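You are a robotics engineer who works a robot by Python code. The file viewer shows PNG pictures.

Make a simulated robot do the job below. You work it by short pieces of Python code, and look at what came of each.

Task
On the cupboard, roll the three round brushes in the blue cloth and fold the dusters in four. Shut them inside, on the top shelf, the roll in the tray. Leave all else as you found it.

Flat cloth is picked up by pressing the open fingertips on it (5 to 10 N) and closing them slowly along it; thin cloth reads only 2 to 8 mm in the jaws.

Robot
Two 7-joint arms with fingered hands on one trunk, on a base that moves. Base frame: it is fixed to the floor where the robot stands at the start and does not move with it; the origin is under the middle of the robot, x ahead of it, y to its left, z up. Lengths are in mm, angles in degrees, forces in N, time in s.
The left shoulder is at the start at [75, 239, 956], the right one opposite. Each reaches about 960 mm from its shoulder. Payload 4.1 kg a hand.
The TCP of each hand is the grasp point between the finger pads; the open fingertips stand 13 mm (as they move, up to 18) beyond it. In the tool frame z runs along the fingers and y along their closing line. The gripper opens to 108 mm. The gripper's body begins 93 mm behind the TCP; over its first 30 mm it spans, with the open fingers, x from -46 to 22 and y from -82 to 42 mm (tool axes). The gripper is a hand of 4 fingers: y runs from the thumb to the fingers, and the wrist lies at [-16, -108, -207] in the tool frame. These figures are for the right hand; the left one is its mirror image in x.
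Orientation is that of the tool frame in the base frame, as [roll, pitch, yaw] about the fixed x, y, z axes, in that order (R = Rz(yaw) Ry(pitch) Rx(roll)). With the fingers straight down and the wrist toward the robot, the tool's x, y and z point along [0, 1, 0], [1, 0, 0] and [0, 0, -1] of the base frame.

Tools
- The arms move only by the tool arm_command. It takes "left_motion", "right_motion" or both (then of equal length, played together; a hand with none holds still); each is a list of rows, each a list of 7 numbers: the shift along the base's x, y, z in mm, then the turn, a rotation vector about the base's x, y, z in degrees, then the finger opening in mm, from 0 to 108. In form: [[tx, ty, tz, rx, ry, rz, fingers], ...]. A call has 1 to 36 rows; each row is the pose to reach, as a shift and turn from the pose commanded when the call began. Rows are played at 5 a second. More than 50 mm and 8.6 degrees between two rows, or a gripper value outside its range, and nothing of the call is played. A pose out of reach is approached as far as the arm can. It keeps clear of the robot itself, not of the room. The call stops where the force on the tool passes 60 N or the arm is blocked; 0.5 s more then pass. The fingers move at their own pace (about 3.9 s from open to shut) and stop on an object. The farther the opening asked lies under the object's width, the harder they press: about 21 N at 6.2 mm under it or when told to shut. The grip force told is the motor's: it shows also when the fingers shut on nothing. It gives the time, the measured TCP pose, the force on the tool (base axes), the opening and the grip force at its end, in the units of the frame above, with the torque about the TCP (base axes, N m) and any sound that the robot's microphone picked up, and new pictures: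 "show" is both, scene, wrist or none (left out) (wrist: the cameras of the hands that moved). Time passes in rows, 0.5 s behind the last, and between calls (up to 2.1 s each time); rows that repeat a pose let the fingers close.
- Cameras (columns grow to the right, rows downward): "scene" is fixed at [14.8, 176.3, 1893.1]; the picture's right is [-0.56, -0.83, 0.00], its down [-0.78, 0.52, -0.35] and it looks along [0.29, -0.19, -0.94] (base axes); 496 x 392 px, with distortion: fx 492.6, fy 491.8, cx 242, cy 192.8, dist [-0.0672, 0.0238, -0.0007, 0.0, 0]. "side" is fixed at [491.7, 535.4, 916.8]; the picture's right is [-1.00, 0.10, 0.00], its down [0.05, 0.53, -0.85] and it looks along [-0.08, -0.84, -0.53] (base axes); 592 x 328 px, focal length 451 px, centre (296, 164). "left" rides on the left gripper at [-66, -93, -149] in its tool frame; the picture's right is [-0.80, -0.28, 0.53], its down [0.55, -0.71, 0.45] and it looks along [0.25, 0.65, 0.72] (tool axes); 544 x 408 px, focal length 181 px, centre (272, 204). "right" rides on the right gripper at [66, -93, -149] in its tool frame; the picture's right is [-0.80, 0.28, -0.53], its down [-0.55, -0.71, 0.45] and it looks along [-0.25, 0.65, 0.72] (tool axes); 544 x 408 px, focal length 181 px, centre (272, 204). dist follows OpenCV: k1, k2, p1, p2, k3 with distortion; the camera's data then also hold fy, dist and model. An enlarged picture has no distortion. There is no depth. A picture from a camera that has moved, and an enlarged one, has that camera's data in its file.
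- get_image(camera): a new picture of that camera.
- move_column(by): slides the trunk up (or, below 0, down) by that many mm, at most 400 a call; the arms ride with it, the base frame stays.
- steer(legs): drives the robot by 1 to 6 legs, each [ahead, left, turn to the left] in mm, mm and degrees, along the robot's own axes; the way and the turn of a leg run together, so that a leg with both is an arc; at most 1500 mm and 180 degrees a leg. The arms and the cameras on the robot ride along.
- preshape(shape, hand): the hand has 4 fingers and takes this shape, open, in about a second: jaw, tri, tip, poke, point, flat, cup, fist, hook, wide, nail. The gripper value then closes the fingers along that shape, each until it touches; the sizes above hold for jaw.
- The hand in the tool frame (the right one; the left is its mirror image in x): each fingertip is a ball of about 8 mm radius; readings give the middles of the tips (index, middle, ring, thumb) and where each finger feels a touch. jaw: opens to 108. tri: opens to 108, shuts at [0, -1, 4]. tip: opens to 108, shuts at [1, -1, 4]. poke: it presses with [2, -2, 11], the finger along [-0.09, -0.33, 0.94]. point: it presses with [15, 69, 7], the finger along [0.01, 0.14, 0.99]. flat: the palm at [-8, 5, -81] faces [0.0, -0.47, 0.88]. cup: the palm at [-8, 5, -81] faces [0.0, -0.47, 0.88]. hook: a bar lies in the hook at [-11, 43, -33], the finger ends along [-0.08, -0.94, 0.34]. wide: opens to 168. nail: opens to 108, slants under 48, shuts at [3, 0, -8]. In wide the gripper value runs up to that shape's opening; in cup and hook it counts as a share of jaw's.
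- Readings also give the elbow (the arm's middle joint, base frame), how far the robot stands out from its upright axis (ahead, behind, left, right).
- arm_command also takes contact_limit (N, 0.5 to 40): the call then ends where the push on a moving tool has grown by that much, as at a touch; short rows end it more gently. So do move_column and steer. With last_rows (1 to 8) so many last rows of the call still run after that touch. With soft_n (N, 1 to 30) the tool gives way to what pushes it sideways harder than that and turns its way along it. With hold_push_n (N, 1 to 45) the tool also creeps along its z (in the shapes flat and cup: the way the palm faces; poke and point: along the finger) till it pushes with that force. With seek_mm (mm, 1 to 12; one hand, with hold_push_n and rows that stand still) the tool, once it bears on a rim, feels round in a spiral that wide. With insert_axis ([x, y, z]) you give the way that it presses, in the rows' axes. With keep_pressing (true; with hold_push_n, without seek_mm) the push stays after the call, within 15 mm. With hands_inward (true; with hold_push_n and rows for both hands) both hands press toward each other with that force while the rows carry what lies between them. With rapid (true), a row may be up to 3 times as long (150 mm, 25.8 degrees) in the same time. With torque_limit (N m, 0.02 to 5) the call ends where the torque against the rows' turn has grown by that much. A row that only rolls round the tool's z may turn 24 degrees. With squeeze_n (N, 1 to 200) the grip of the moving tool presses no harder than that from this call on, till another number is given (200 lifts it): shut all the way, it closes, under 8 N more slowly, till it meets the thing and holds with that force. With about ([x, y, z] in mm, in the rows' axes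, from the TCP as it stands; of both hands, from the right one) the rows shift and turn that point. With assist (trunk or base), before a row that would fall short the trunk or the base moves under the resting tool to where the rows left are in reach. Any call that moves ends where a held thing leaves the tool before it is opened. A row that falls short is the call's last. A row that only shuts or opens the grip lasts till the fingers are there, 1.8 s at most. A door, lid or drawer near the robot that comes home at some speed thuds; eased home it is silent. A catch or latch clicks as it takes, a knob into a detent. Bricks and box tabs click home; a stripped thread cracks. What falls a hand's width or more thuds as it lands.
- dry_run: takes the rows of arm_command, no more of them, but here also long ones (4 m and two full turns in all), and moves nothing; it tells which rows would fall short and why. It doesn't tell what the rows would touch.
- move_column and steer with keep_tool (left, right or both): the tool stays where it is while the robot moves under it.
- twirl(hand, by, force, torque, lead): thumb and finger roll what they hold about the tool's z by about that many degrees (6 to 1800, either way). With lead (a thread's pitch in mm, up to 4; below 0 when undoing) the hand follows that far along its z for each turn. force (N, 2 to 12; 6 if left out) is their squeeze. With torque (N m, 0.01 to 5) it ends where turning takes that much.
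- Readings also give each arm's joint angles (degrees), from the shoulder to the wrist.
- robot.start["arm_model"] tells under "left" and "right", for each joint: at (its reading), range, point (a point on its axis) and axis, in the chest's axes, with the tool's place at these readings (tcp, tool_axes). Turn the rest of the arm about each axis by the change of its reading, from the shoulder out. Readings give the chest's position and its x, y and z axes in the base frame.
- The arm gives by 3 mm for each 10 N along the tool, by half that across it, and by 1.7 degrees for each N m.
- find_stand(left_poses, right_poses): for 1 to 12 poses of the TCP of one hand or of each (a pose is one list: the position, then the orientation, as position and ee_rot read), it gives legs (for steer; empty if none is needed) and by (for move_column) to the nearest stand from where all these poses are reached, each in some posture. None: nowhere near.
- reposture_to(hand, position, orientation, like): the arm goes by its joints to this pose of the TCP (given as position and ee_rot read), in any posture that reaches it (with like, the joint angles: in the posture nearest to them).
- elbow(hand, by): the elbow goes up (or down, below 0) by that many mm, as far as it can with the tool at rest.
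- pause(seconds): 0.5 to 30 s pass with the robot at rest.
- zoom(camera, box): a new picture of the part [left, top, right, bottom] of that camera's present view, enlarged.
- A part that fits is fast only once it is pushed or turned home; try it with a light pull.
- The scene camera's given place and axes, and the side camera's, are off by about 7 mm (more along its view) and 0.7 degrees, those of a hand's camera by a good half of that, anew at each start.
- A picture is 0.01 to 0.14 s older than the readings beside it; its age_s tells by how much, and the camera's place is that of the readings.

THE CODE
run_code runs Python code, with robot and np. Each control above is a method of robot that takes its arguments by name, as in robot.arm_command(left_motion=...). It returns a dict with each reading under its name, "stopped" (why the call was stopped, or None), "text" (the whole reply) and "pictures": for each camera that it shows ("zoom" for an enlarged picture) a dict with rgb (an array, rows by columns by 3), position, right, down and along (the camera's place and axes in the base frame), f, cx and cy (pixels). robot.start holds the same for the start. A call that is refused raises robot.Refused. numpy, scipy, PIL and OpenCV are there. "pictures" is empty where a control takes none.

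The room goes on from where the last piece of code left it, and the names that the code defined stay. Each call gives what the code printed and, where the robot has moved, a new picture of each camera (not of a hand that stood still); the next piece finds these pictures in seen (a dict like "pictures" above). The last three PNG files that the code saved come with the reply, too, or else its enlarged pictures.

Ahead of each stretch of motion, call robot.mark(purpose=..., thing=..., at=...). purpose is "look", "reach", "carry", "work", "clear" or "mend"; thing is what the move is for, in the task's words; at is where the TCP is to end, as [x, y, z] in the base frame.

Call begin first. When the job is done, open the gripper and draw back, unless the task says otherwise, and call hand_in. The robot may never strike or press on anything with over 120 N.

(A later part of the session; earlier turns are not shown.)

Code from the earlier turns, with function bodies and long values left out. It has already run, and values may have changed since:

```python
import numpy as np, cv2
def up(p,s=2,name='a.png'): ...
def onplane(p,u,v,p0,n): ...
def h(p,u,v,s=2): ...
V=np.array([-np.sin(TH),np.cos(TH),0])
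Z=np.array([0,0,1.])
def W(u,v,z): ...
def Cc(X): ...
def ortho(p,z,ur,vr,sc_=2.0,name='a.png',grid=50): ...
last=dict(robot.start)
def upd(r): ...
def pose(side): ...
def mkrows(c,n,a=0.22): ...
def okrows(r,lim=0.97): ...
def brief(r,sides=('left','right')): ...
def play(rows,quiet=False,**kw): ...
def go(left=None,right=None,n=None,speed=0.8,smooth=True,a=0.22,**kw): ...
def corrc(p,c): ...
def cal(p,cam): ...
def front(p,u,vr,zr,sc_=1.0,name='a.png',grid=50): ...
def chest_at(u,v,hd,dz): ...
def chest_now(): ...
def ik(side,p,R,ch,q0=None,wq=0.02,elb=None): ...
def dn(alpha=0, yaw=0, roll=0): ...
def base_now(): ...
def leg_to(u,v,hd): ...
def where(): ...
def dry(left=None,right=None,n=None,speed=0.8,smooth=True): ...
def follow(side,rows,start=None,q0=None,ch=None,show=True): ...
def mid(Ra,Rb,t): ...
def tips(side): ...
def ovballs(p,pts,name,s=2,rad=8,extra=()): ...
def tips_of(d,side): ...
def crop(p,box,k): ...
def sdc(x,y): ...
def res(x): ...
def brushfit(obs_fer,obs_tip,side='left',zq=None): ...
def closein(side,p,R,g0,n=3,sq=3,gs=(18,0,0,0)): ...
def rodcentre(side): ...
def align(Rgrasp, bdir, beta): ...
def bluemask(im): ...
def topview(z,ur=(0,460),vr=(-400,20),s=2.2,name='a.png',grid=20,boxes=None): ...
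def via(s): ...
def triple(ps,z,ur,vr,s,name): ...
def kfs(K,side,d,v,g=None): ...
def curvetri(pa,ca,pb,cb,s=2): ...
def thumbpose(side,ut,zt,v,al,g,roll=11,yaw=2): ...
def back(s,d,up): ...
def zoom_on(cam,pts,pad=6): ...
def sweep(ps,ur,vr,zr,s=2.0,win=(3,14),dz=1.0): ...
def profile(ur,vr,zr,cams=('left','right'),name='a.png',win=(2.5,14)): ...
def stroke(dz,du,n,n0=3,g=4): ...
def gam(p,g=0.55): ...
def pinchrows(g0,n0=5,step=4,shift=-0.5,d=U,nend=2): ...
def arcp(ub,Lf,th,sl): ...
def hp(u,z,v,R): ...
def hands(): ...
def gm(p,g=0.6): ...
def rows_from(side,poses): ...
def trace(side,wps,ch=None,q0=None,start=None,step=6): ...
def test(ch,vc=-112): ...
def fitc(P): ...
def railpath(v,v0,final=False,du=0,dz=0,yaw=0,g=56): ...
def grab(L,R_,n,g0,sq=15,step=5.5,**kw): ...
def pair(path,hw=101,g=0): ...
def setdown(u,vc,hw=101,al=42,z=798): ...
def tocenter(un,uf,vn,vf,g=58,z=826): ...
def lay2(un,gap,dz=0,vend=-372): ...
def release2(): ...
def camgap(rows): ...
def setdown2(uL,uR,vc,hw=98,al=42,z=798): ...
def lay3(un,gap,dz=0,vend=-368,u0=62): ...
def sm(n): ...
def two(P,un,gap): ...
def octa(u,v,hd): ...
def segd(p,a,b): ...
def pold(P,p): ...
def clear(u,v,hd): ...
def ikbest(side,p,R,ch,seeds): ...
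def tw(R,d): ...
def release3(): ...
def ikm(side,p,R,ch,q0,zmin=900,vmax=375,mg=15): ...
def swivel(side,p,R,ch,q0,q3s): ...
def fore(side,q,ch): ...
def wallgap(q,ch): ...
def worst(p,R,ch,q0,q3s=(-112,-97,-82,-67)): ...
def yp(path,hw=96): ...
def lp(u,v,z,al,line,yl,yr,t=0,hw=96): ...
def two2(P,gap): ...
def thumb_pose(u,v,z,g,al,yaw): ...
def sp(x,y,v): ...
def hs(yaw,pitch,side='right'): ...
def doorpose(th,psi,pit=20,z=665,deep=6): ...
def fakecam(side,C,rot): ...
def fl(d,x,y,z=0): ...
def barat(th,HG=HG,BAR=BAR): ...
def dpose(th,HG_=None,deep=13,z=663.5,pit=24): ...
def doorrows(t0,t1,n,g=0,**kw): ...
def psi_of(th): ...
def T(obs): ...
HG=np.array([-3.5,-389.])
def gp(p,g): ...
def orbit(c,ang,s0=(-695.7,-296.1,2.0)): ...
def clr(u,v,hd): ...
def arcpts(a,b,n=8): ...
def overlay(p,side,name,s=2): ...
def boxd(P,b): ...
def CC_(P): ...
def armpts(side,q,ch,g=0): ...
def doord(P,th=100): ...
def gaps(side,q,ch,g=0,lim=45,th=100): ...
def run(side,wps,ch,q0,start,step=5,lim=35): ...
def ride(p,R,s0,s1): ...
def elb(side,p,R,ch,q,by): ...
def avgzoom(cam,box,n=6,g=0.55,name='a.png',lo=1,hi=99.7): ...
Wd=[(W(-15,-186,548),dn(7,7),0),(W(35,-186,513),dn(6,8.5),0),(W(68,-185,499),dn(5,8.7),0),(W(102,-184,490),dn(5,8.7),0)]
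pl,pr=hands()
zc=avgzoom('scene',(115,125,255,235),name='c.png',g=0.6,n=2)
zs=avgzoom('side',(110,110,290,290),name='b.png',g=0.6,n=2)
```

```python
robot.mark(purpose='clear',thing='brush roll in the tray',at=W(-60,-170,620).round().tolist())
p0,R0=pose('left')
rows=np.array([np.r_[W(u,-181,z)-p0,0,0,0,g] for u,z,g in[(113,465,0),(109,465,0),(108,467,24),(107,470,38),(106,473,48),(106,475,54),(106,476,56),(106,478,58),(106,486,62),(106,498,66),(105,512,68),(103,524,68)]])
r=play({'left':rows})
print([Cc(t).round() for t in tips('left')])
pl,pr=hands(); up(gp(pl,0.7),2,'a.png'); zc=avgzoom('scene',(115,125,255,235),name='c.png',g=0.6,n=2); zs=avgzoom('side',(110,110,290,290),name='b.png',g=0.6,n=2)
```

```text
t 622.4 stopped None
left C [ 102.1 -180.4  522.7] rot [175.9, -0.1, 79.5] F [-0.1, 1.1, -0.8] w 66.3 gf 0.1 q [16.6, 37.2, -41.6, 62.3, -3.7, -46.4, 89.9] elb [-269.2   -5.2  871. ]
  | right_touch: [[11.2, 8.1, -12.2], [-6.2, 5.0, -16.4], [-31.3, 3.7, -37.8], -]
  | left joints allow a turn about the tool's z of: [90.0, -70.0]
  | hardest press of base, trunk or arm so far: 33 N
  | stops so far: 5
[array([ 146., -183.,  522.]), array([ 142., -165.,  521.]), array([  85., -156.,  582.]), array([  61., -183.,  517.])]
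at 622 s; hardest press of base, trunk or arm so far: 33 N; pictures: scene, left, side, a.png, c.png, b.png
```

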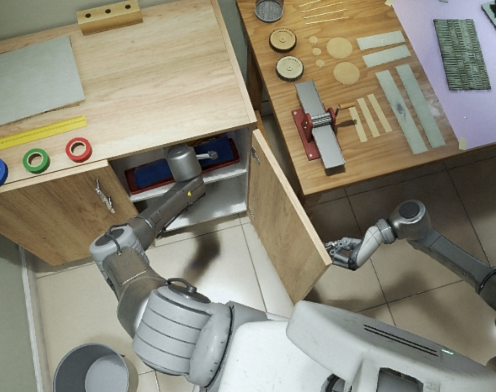

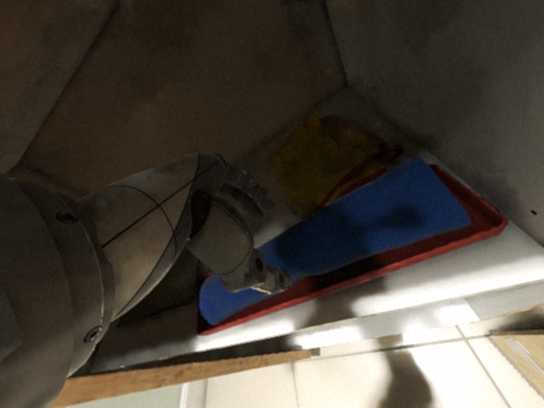

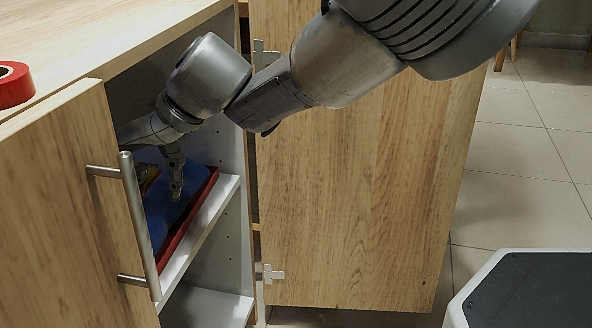

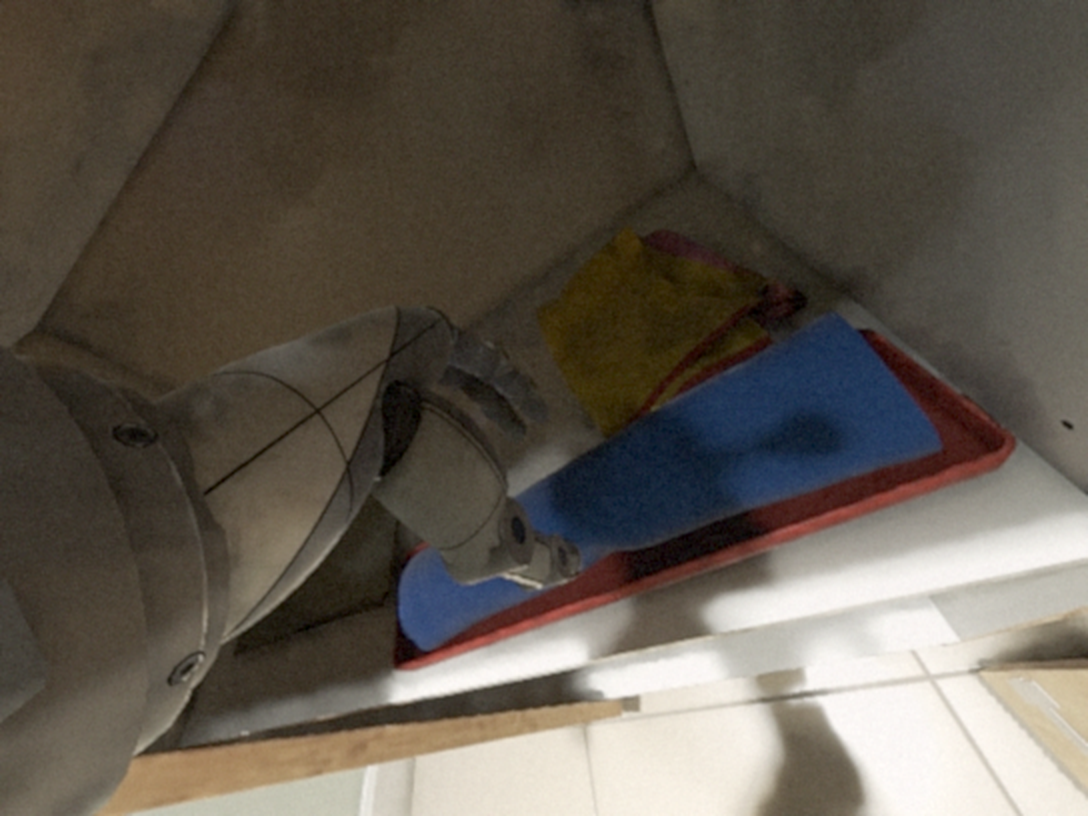

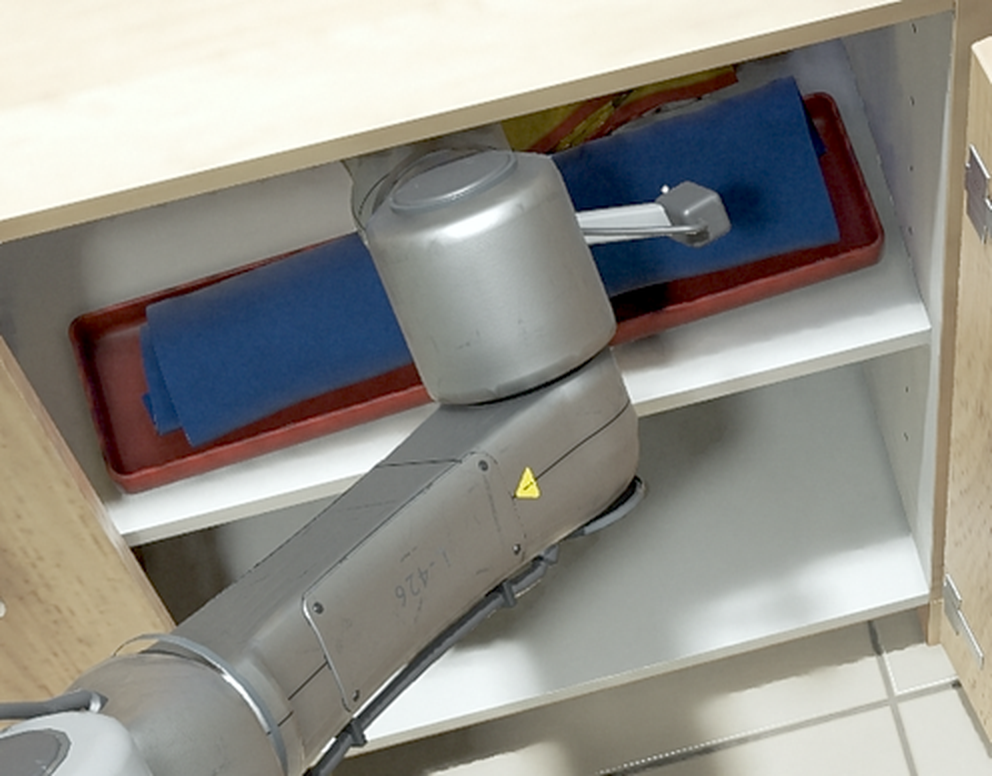

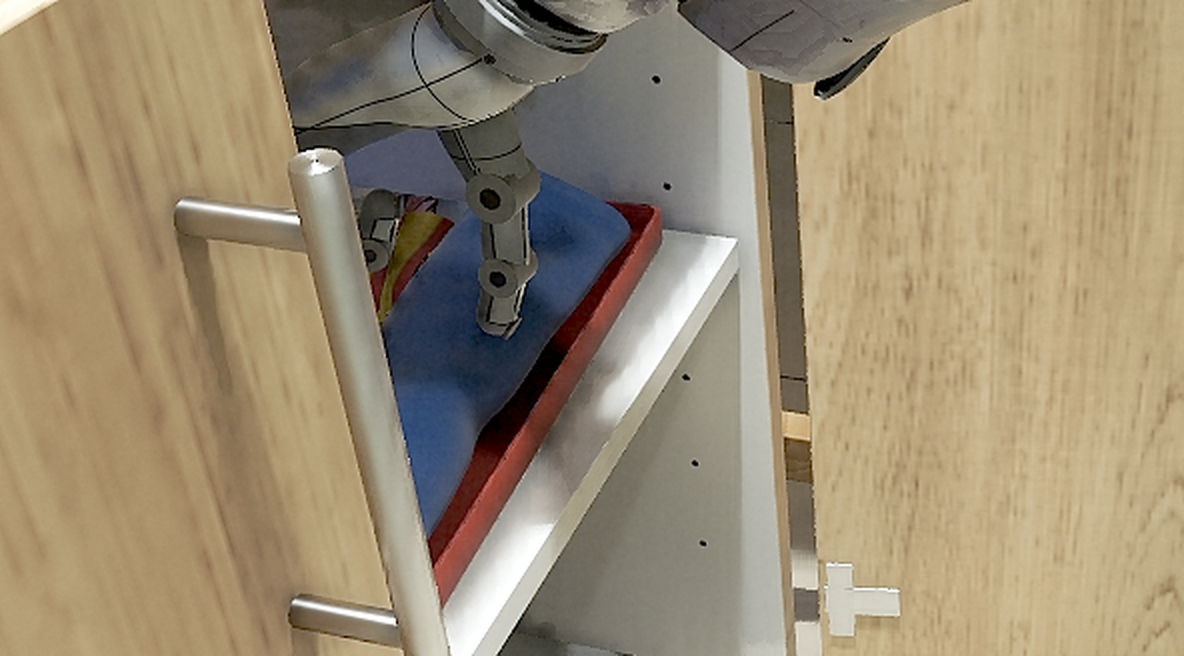

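```python
zl=avgzoom('left',(330,130,490,250),name='a.png',g=0.6,n=8); zc=avgzoom('scene',(185,128,245,175),name='b.png',g=0.55,n=6,hi=85)
```

```text
at 622 s; hardest press of base, trunk or arm so far: 33 N; pictures: a.png, b.png
```

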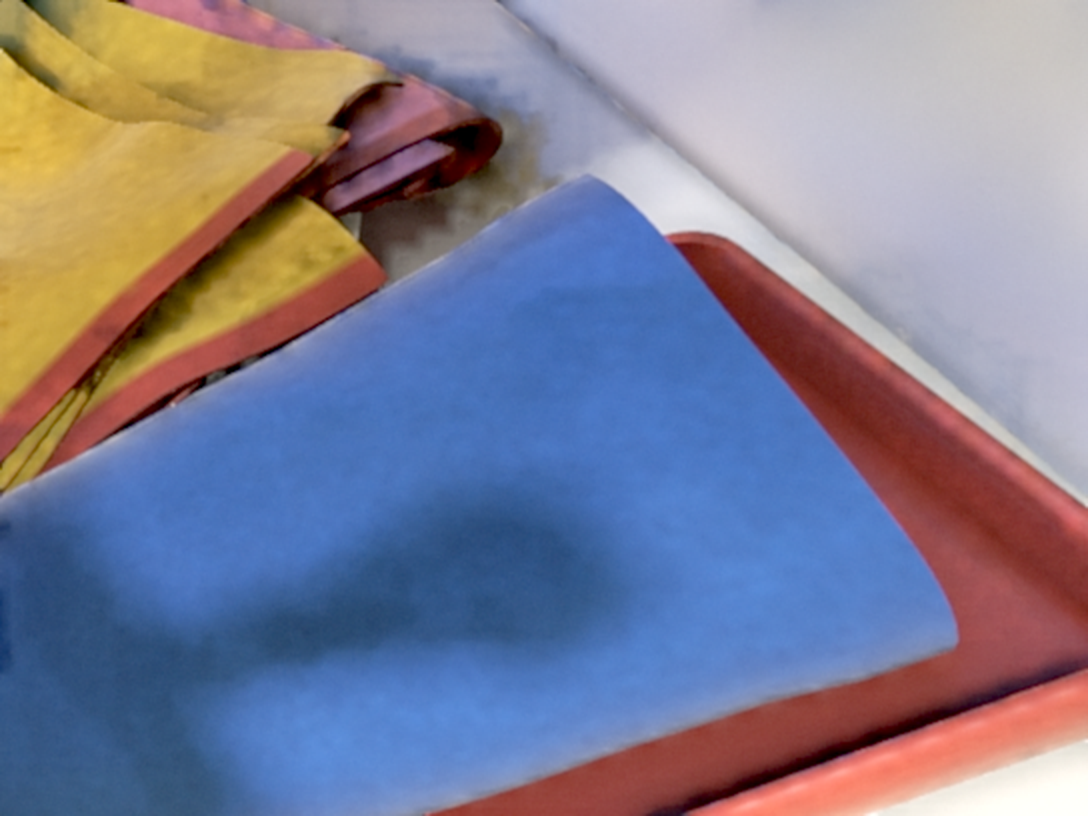

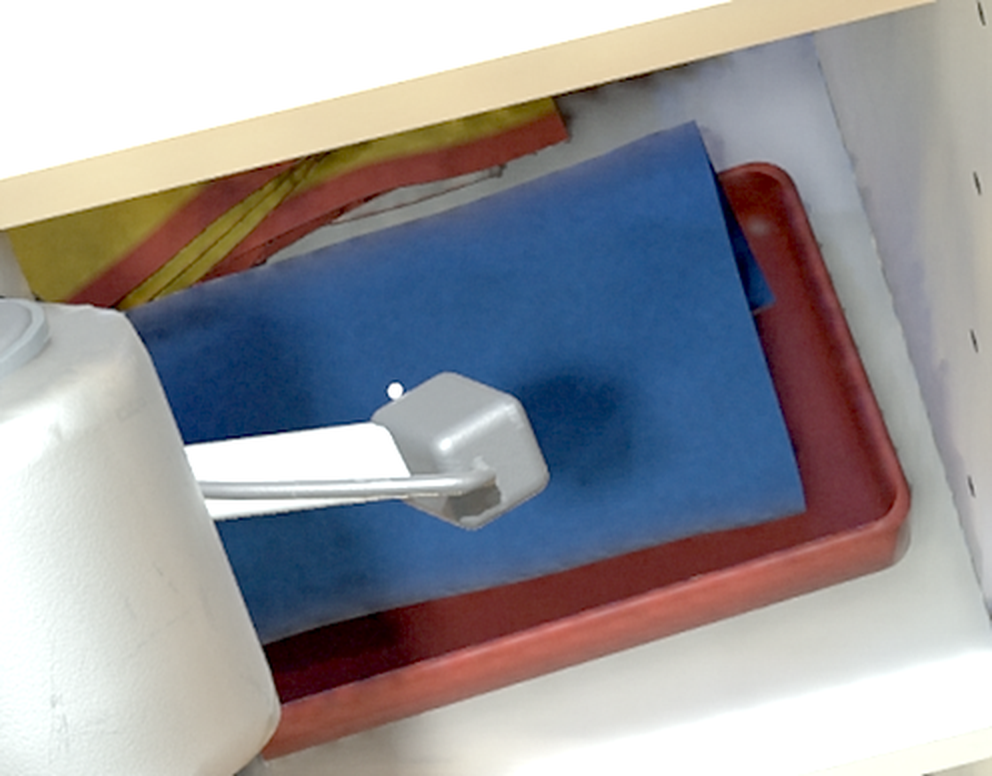

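```python
print('rear',T([h(zc,696,122),h(zl,588,175)]),'front',T([h(zc,805,512),h(zl,956,645)]),'rim corner',T([h(zc,765,163),h(zl,715,234)]))
print(Cc(onplane(*h(zc,772,300),W(0,0,444),Z)))
zc=avgzoom('scene',(115,125,255,235),name=None,g=0.6,n=3); ortho(zc,466,(0,200),(-400,40),2.3,'a.png',20)
```

```text
rear (array([ 148.9, -342.3,  483.1]), [0.9, 0.9]) front (array([  75.1, -343.7,  456.6]), [0.2, 0.2]) rim corner (array([ 144.2, -355.7,  464.7]), [2.6, 2.6])
[ 127.5 -350.7  444. ]
at 622 s; hardest press of base, trunk or arm so far: 33 N; pictures: a.png
```

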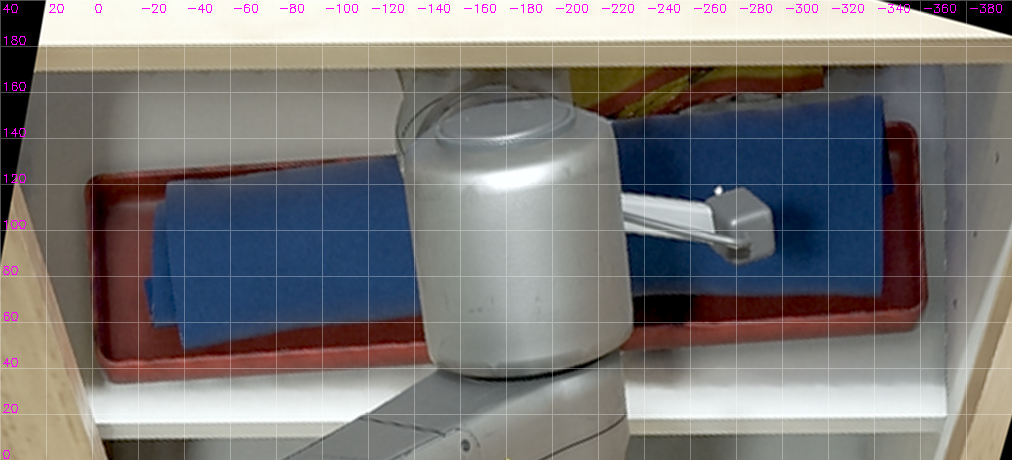

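```python
Wo=[(W(30,-190,560),dn(7,-2),70),(W(-75,-205,630),dn(10,-24),70)]
q=run('left',Wo,chest_now(),last['left_joint angles'],pose('left'),lim=35)
s0=(-672.0,-282.6,-31.2); s1=(-697,-297,2)
c=[clr(*p) for p in arcpts(s0,s1)]; print({k:min(x[k] for x in c) for k in c[0]}, round(pold(octa(*s1),HG)-386))
for p in arcpts(s0,s1,6): print(np.round(p),gaps('left',q,chest_at(*p,211),70,50))
qr=np.array(last['right_joint angles'])
for p in arcpts(s0,s1,4)[1:]: o=ik('right',*pose('right'),chest_at(*p,211),q0=qr,wq=0.05); qr=o[0]
print(o)
for dz in(211,150):
    print(dz); run('right',[(*dpose(t),0) for t in(80,60,40,20,8,0)],chest_at(*s1,dz),qr,pose('right'),lim=-20)
```

```text
[  30. -190.  560.] [  6.  44. -42.  84. -11. -49.  89.] e 0 el [-306.   66.  880.] wr [-102. -169.  752.] {'housing-top': 12, 'flange-top': 19, 'fore-top': 19, 'fingers-stack': 32}
   [ -75. -205.  630.] [ -5.  56. -45. 108. -18. -44.  84.] e 0 el [-336.  151.  934.] wr [-199. -132.  815.] {}
{'leg': 30, 'bin': 202, 'door': 47} 32
[-672. -283.  -31.] []
[-677. -284.  -26.] []
[-681. -286.  -20.] []
[-686. -288.  -15.] []
[-690. -291.   -9.] []
[-693. -294.   -4.] []
[-697. -297.    2.] []
(array([  5.8,  58.1, -57.6,  89.3, -37. ,  53.7, -24. ]), 0.0, 0.0, array([-559. , -841.8,  945.1]), array([-327.7, -691.1,  756.4]))
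211
   [-336. -361.  658.] [  2.  49. -61. 101. -44.  27. -15.] e 0 el [-580. -802.  895.] wr [-388. -567.  757.] {'hand-rdoor': -24}
   [-307. -248.  658.] [  7.  34. -69. 100. -48.   1.  -8.] e 0 el [-554. -723.  839.] wr [-407. -435.  757.] {'flange-rdoor': -42, 'hand-rdoor': -21, 'fore-rdoor': -20}
   [-241. -151.  658.] [ 13.  18. -71.  89. -46. -14.  -6.] e 0 el [-512. -615.  806.] wr [-376. -315.  757.] {}
   [-145.  -82.  658.] [ 18.   0. -61.  68. -50. -14.  -5.] e 0 el [-486. -497.  807.] wr [-306. -221.  757.] {}
   [-78. -58. 658.] [ 22. -12. -44.  51. -59.  -4.  -8.] e 0 el [-475. -419.  828.] wr [-246. -187.  757.] {}
   [-32. -49. 658.] [ 26. -22. -26.  39. -46.   1. -35.] e 0.8 el [-462. -359.  860.] wr [-204. -174.  758.] {}
150
   [-336. -361.  658.] [  6.  55. -63. 111. -46.  22.  -7.] e 0 el [-562. -829.  867.] wr [-388. -567.  757.] {'hand-rdoor': -24}
   [-307. -248.  658.] [ 18.  41. -79. 111. -48. -11.   2.] e 0 el [-489. -753.  817.] wr [-407. -435.  757.] {'flange-rdoor': -42, 'hand-rdoor': -21, 'fore-rdoor': -20}
   [-241. -151.  658.] [ 26.  24. -82. 100. -41. -28.   1.] e 0 el [-434. -642.  785.] wr [-376. -315.  757.] {'fore-rdoor': -30}
   [-145.  -82.  658.] [ 32.   9. -76.  81. -38. -30.   4.] e 0 el [-403. -539.  784.] wr [-306. -221.  757.] {'fore-rdoor': -42}
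   [-78. -58. 658.] [ 36.   3. -71.  66. -39. -25.   7.] e 0 el [-384. -489.  800.] wr [-246. -187.  757.] {'fore-rdoor': -42}
   [-32. -49. 658.] [ 39.  -2. -66.  55. -43. -19.  10.] e 0 el [-376. -454.  813.] wr [-204. -173.  757.] {'fore-rdoor': -42, 'elbow-rdoor': -34, 'upper-rdoor': -21}
at 622 s; hardest press of base, trunk or arm so far: 33 N; pictures: none, as the robot has not moved
```

```python
Wo=[(W(20,-190,535),dn(13,-1),70),(W(-75,-205,620),dn(12,-24),70)]
q=run('left',Wo,chest_now(),last['left_joint angles'],pose('left'),lim=35)
robot.mark(purpose='clear',thing='left hand out of the cupboard and the door sweep',at=W(-235,100,620).round().tolist())
r=go(left=Wo,speed=0.6)
r=upd(robot.steer(legs=[leg_to(*s1)],keep_tool='right')); brief(r); where()
pl,pr=hands(); up(gp(pl,0.7),2,'a.png'); zc=avgzoom('scene',(115,125,255,235),name='c.png',g=0.6,n=3)
```

```text
[  20. -190.  535.] [  4.  39. -41.  78. -26. -46.  98.] e 0 el [-332.   54.  858.] wr [-132. -171.  712.] {'housing-top': 22, 'flange-top': 29, 'fore-top': 29, 'fingers-stack': 30}
   [ -75. -205.  620.] [ -5.  56. -46. 106. -24. -42.  89.] e 0 el [-338.  149.  930.] wr [-204. -130.  800.] {}
t 624.7 stopped None
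left C [ -74.3 -205.4  619.8] rot [168.0, -0.1, 46.2] F [0.8, 0.8, 0.6] w 69.3 gf 0.1 q [-4.5, 55.8, -46.6, 105.5, -23.7, -42.7, 89.4] elb [-338.9  149.2  932. ]
  | right_touch: [[11.6, 7.4, -12.1], [-6.3, 5.8, -16.0], [-31.8, 3.5, -37.3], -]
  | left joints allow a turn about the tool's z of: [320.0, -160.0]
  | hardest press of base, trunk or arm so far: 33 N
  | stops so far: 5
t 630.1 stopped None
left C [-239.3   97.3  620.4] rot [168.1, -0.1, 79.5] F [1.6, 1.1, -0.4] w 69.3 gf 0.1 q [-4.5, 55.8, -46.6, 105.5, -23.5, -42.6, 89.4] elb [-653.7  249.1  932. ]
right C [-321.6 -478.1  658.4] rot [-179.5, 66.2, -141.6] F [0.0, 1.1, 2.9] w 0.0 gf 13.5 q [5.7, 58.2, -57.2, 89.4, -37.2, 53.8, -23.9] elb [-561.3 -840.5  946. ]
  | right_touch: [[11.7, 8.3, -12.6], [-6.0, 5.9, -15.6], [-32.1, 4.2, -38.0], [0.3, -2.7, -3.6]]
  | hardest press of base, trunk or arm so far: 33 N
  | stops so far: 5
base C [-697.9 -295.8 1167. ] hd 2.1 [-134.2, 120.7, -17.7]
at 630 s; hardest press of base, trunk or arm so far: 33 N; pictures: scene, left, side, a.png, c.png
```

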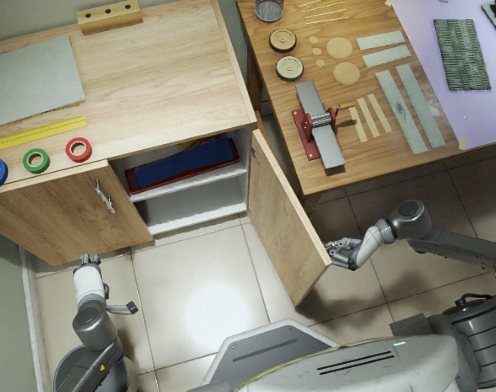

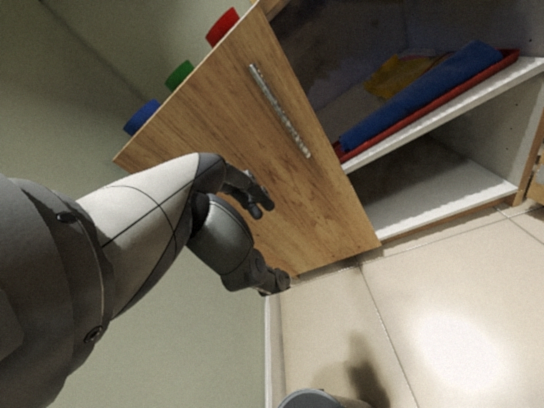

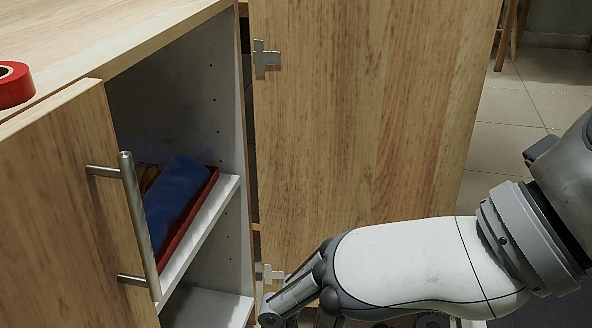

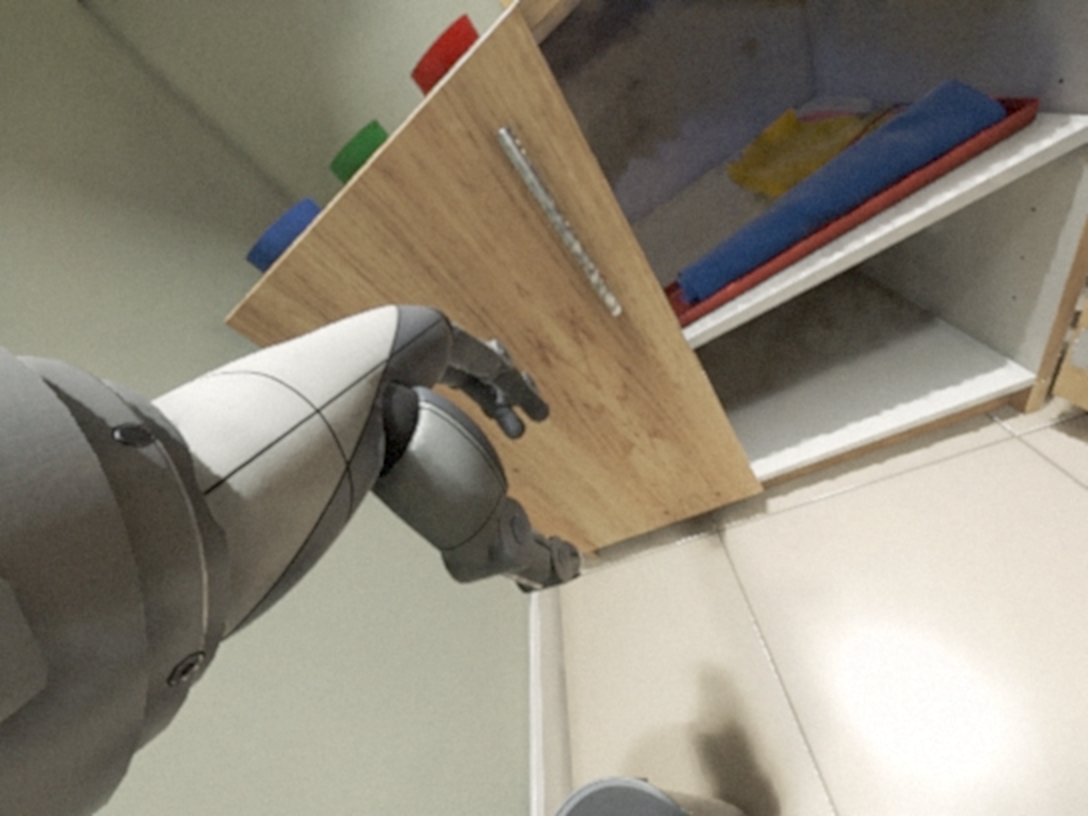

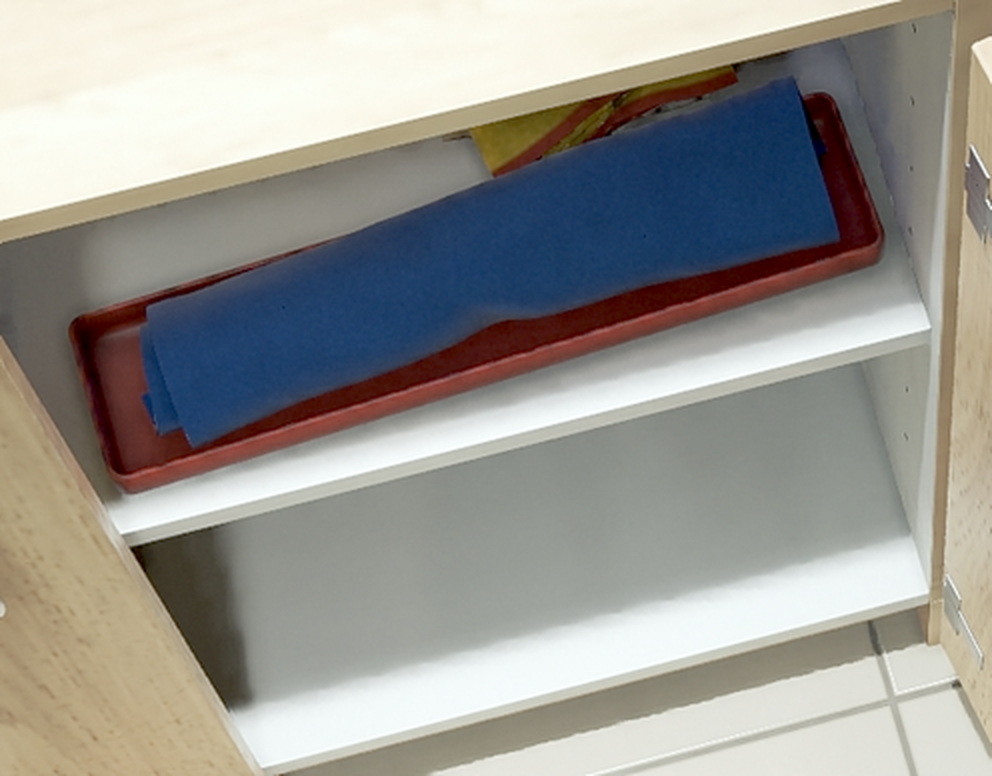

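```python
zl=avgzoom('left',(355,40,450,111),name='a.png',g=0.55,n=12,hi=99.5)
zl2=avgzoom('left',(320,100,410,168),name='b.png',g=0.6,n=8,hi=95)
ortho(zl,441,(150,440),(-380,-60),2.6,'c.png',20)
```

```text
at 630 s; hardest press of base, trunk or arm so far: 33 N; pictures: a.png, b.png, c.png
```

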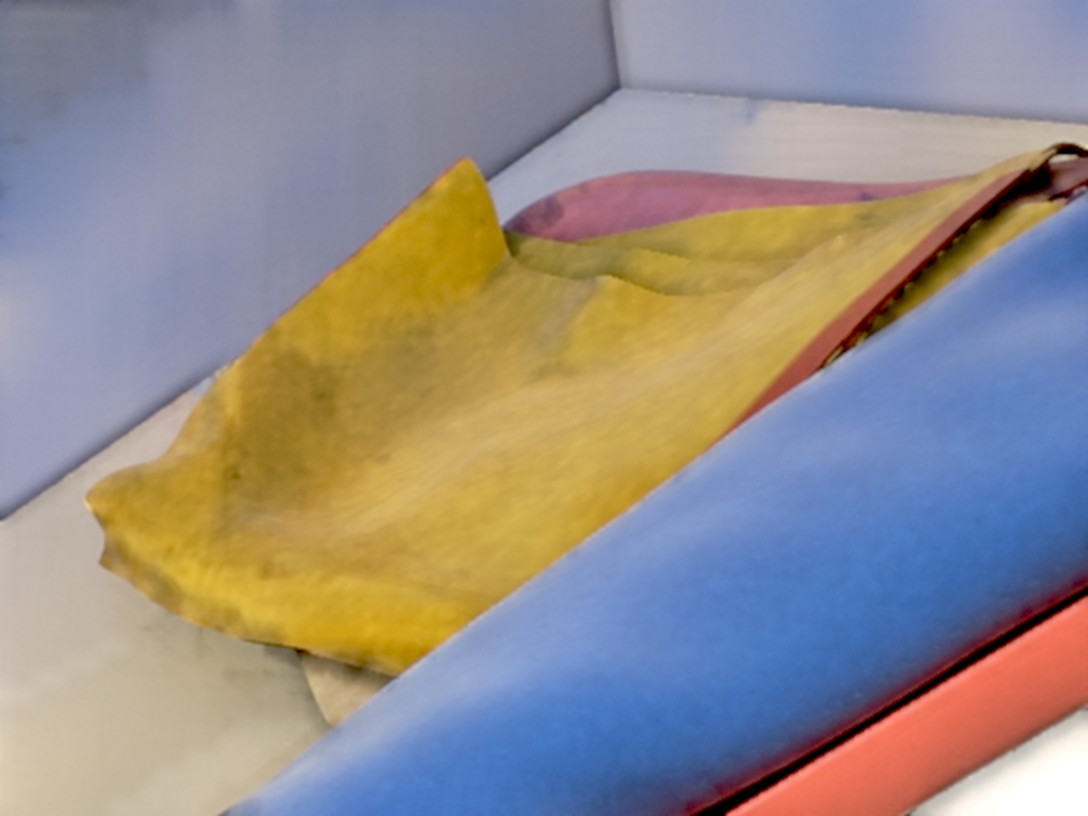

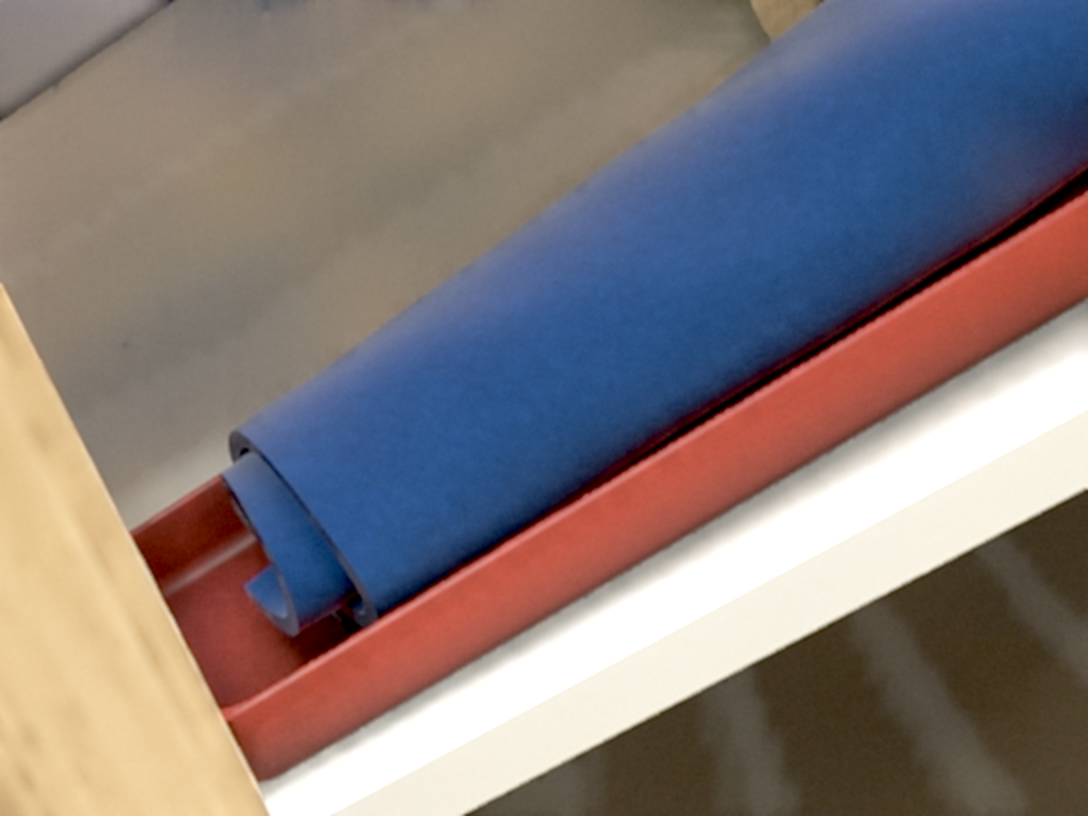

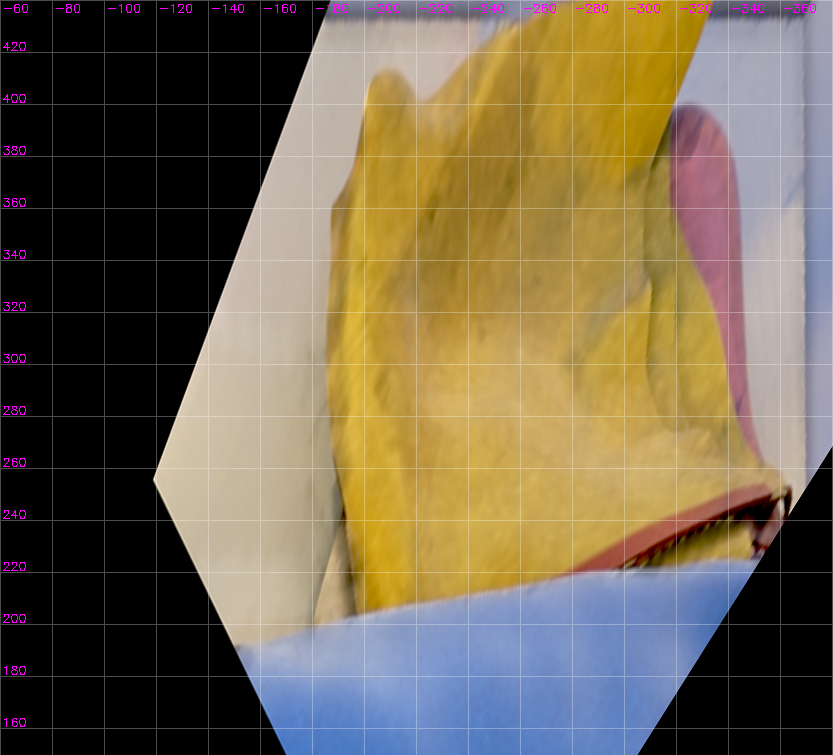

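```python
rw,off=doorrows(100,0,24); print(off,okrows(rw))
print(robot.dry_run(right_motion=rw.round(2).tolist())['text'][:600])
o=follow('right',rw)
```

```text
[ 2.3 -1.   0.2] True
every row is in reach
right fingertips at the last pose, as now bent (base frame): [[578.0, 129.0, 647.0], [578.0, 115.0, 667.0], [522.0, 133.0, 711.0], [576.0, 120.0, 655.0]]
   [  5.  57. -57.  91. -38.  51. -23.] 0.0 0.0 [-563. -838.  941.] [-335. -677.  757.]
   [  3.  54. -58.  97. -41.  38. -19.] 0.0 0.0 [-577. -823.  919.] [-367. -620.  757.]
   [  3.  46. -62. 101. -45.  22. -13.] 0.0 0.0 [-579. -787.  882.] [-394. -539.  757.]
   [  7.  35. -68. 100. -48.   3.  -8.] 0.0 0.0 [-556. -725.  841.] [-406. -440.  757.]
   [ 12.  22. -71.  92. -46. -11.  -7.] 0.0 0.0 [-520. -642.  812.] [-386. -342.  757.]
   [ 16.   8. -66.  79. -47. -16.  -6.] 0.0 0.0 [-499. -550.  802.] [-343. -259.  757.]
   [ 20.  -3. -56.  62. -52. -11.  -5.] 0.0 0.0 [-480. -471.  813.] [-284. -207.  757.]
   [ 23. -16. -35.  46. -60.  -1. -14.] 0.0 0.0 [-475. -393.  838.] [-231. -181.  757.]
   [ 27. -22. -25.  38. -47.   1. -35.] 0.5 0.2 [-462. -357.  861.] [-204. -174.  758.]
at 630 s; hardest press of base, trunk or arm so far: 33 N; pictures: scene, side
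```

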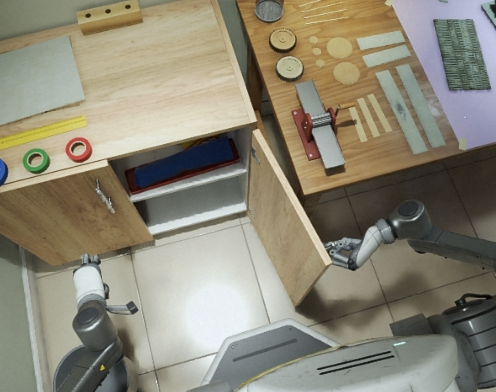

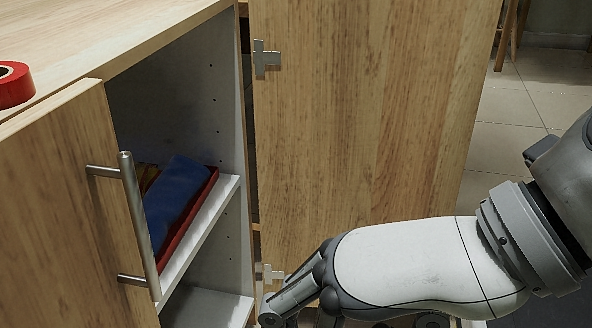

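```python
def psi_of(th): return float(np.interp(th,[0,20,30,60,80,100],[12,15,18,31,45,58]))
rw,off=doorrows(100,6,26); print(off,okrows(rw))
robot.mark(purpose='work',thing='shut the right cupboard door',at=dpose(0)[0].round().tolist())
r=play({'right':rw})
print(last['right_fingertips'],last.get('right_touch'))
zc=avgzoom('scene',(70,110,270,268),name='c.png',g=1,n=2)
```

```text
[ 2.3 -1.   0.2] True
t 636.2 stopped None
right C [-65.5 -53.8 658.3] rot [-179.5, 66.5, 173.3] F [-0.1, -5.6, 1.7] w 0.0 gf 13.7 q [41.5, 1.9, -69.9, 47.0, -96.2, -8.9, 66.9] elb [-360.6 -475.4  882. ]
  | right_touch: [[10.9, 6.8, -13.5], [-5.3, 5.4, -17.6], [-32.0, 3.2, -38.0], [2.1, -4.9, -18.1]]
  | right joints allow a turn about the tool's z of: [50.0, 0.0]
  | hardest press of base, trunk or arm so far: 33 N
  | stops so far: 5
[[9.2, 4.8, 4.4], [-9.8, -7.8, -0.6], [-26.5, -5.9, -70.7], [1.9, -3.1, 2.1]] [[10.9, 6.8, -13.5], [-5.3, 5.4, -17.6], [-32.0, 3.2, -38.0], [2.1, -4.9, -18.1]]
at 636 s; hardest press of base, trunk or arm so far: 33 N; pictures: scene, right, side, c.png
```

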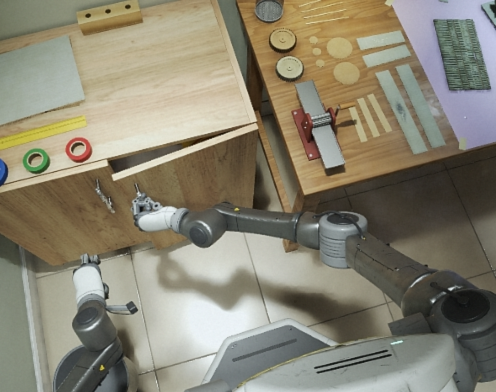

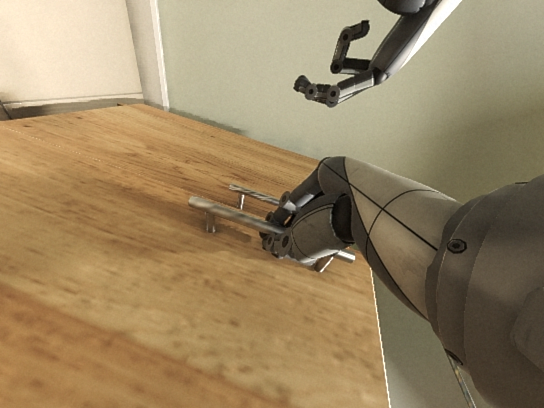

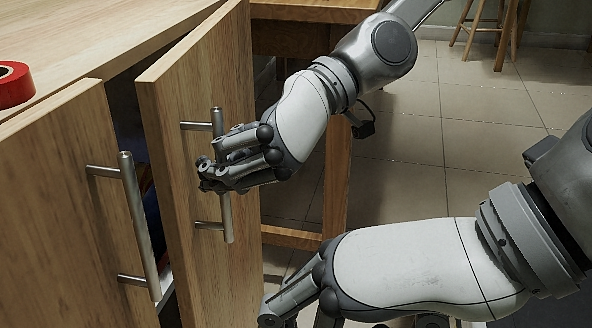

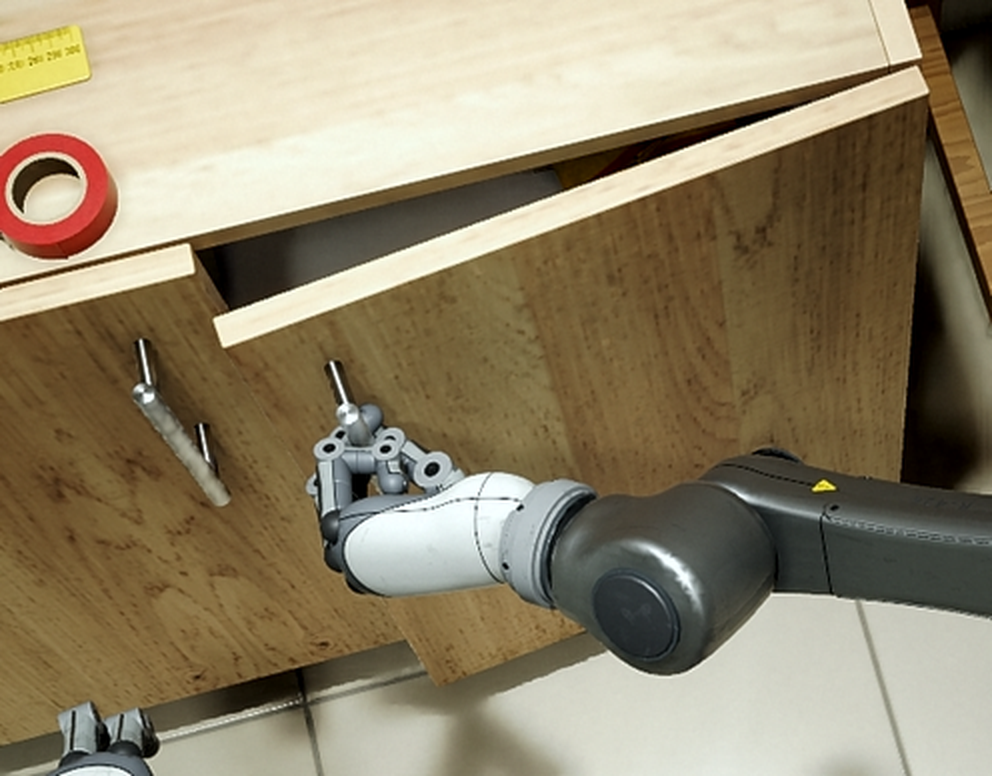

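```python
p0,R0=pose('right'); pa,_=dpose(6); rows=[]
for t in (5,3.8,2.6,1.6,0.8,0.2,-0.4,-1.0,-1.6):
    p,R=dpose(t); rows.append(np.r_[p-pa+V*(-1.0)*(6-t)/7,0,0,0,0])
rows=np.array(rows); print(robot.dry_run(right_motion=rows.round(2).tolist())['text'][:200])
r=play({'right':rows},contact_limit=7)
print(last['right_fingertips'],last.get('right_touch'))
zc=avgzoom('scene',(85,140,145,187),name='c.png',g=1,n=2); zs=avgzoom('side',(60,40,260,200),name='b.png',g=0.8,n=2)
```

```text
every row is in reach
right fingertips at the last pose, as now bent (base frame): [[585.0, 126.0, 648.0], [588.0, 113.0, 667.0], [531.0, 123.0, 711.0], [585.0, 118.0, 655.0]]
t 638.9 stopped stopped in row 9 (right hand): the force on the tool changed by as much as was asked; the commanded pose now lies on the row's line, as far along as the tool got
right C [-26.  -46.8 658.2] rot [-179.5, 66.6, 173.5] F [-0.2, -5.0, 0.3] w 0.0 gf 13.9 q [54.2, -0.5, -84.8, 35.2, -105.0, -13.8, 97.5] elb [-316.9 -440.5  936. ]
  | right_touch: [[11.1, 6.8, -13.0], [-5.4, 5.5, -17.2], [-31.5, 3.9, -38.3], [1.6, -5.4, -18.0]]
  | right joints allow a turn about the tool's z of: [40.0, -80.0]
  | heard: click
  | hardest press of base, trunk or arm so far: 33 N
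  | stops so far: 5
  | stopped in row 9 (right hand): the force on the tool changed by as much as was asked; the commanded pose now lies on the row's line, as far along as the tool got
[[9.2, 4.8, 4.4], [-9.8, -7.8, -0.6], [-26.7, -4.0, -71.9], [1.9, -3.1, 2.1]] [[11.1, 6.8, -13.0], [-5.4, 5.5, -17.2], [-31.5, 3.9, -38.3], [1.6, -5.4, -18.0]]
at 639 s; hardest press of base, trunk or arm so far: 33 N; pictures: scene, right, side, c.png, b.png
```

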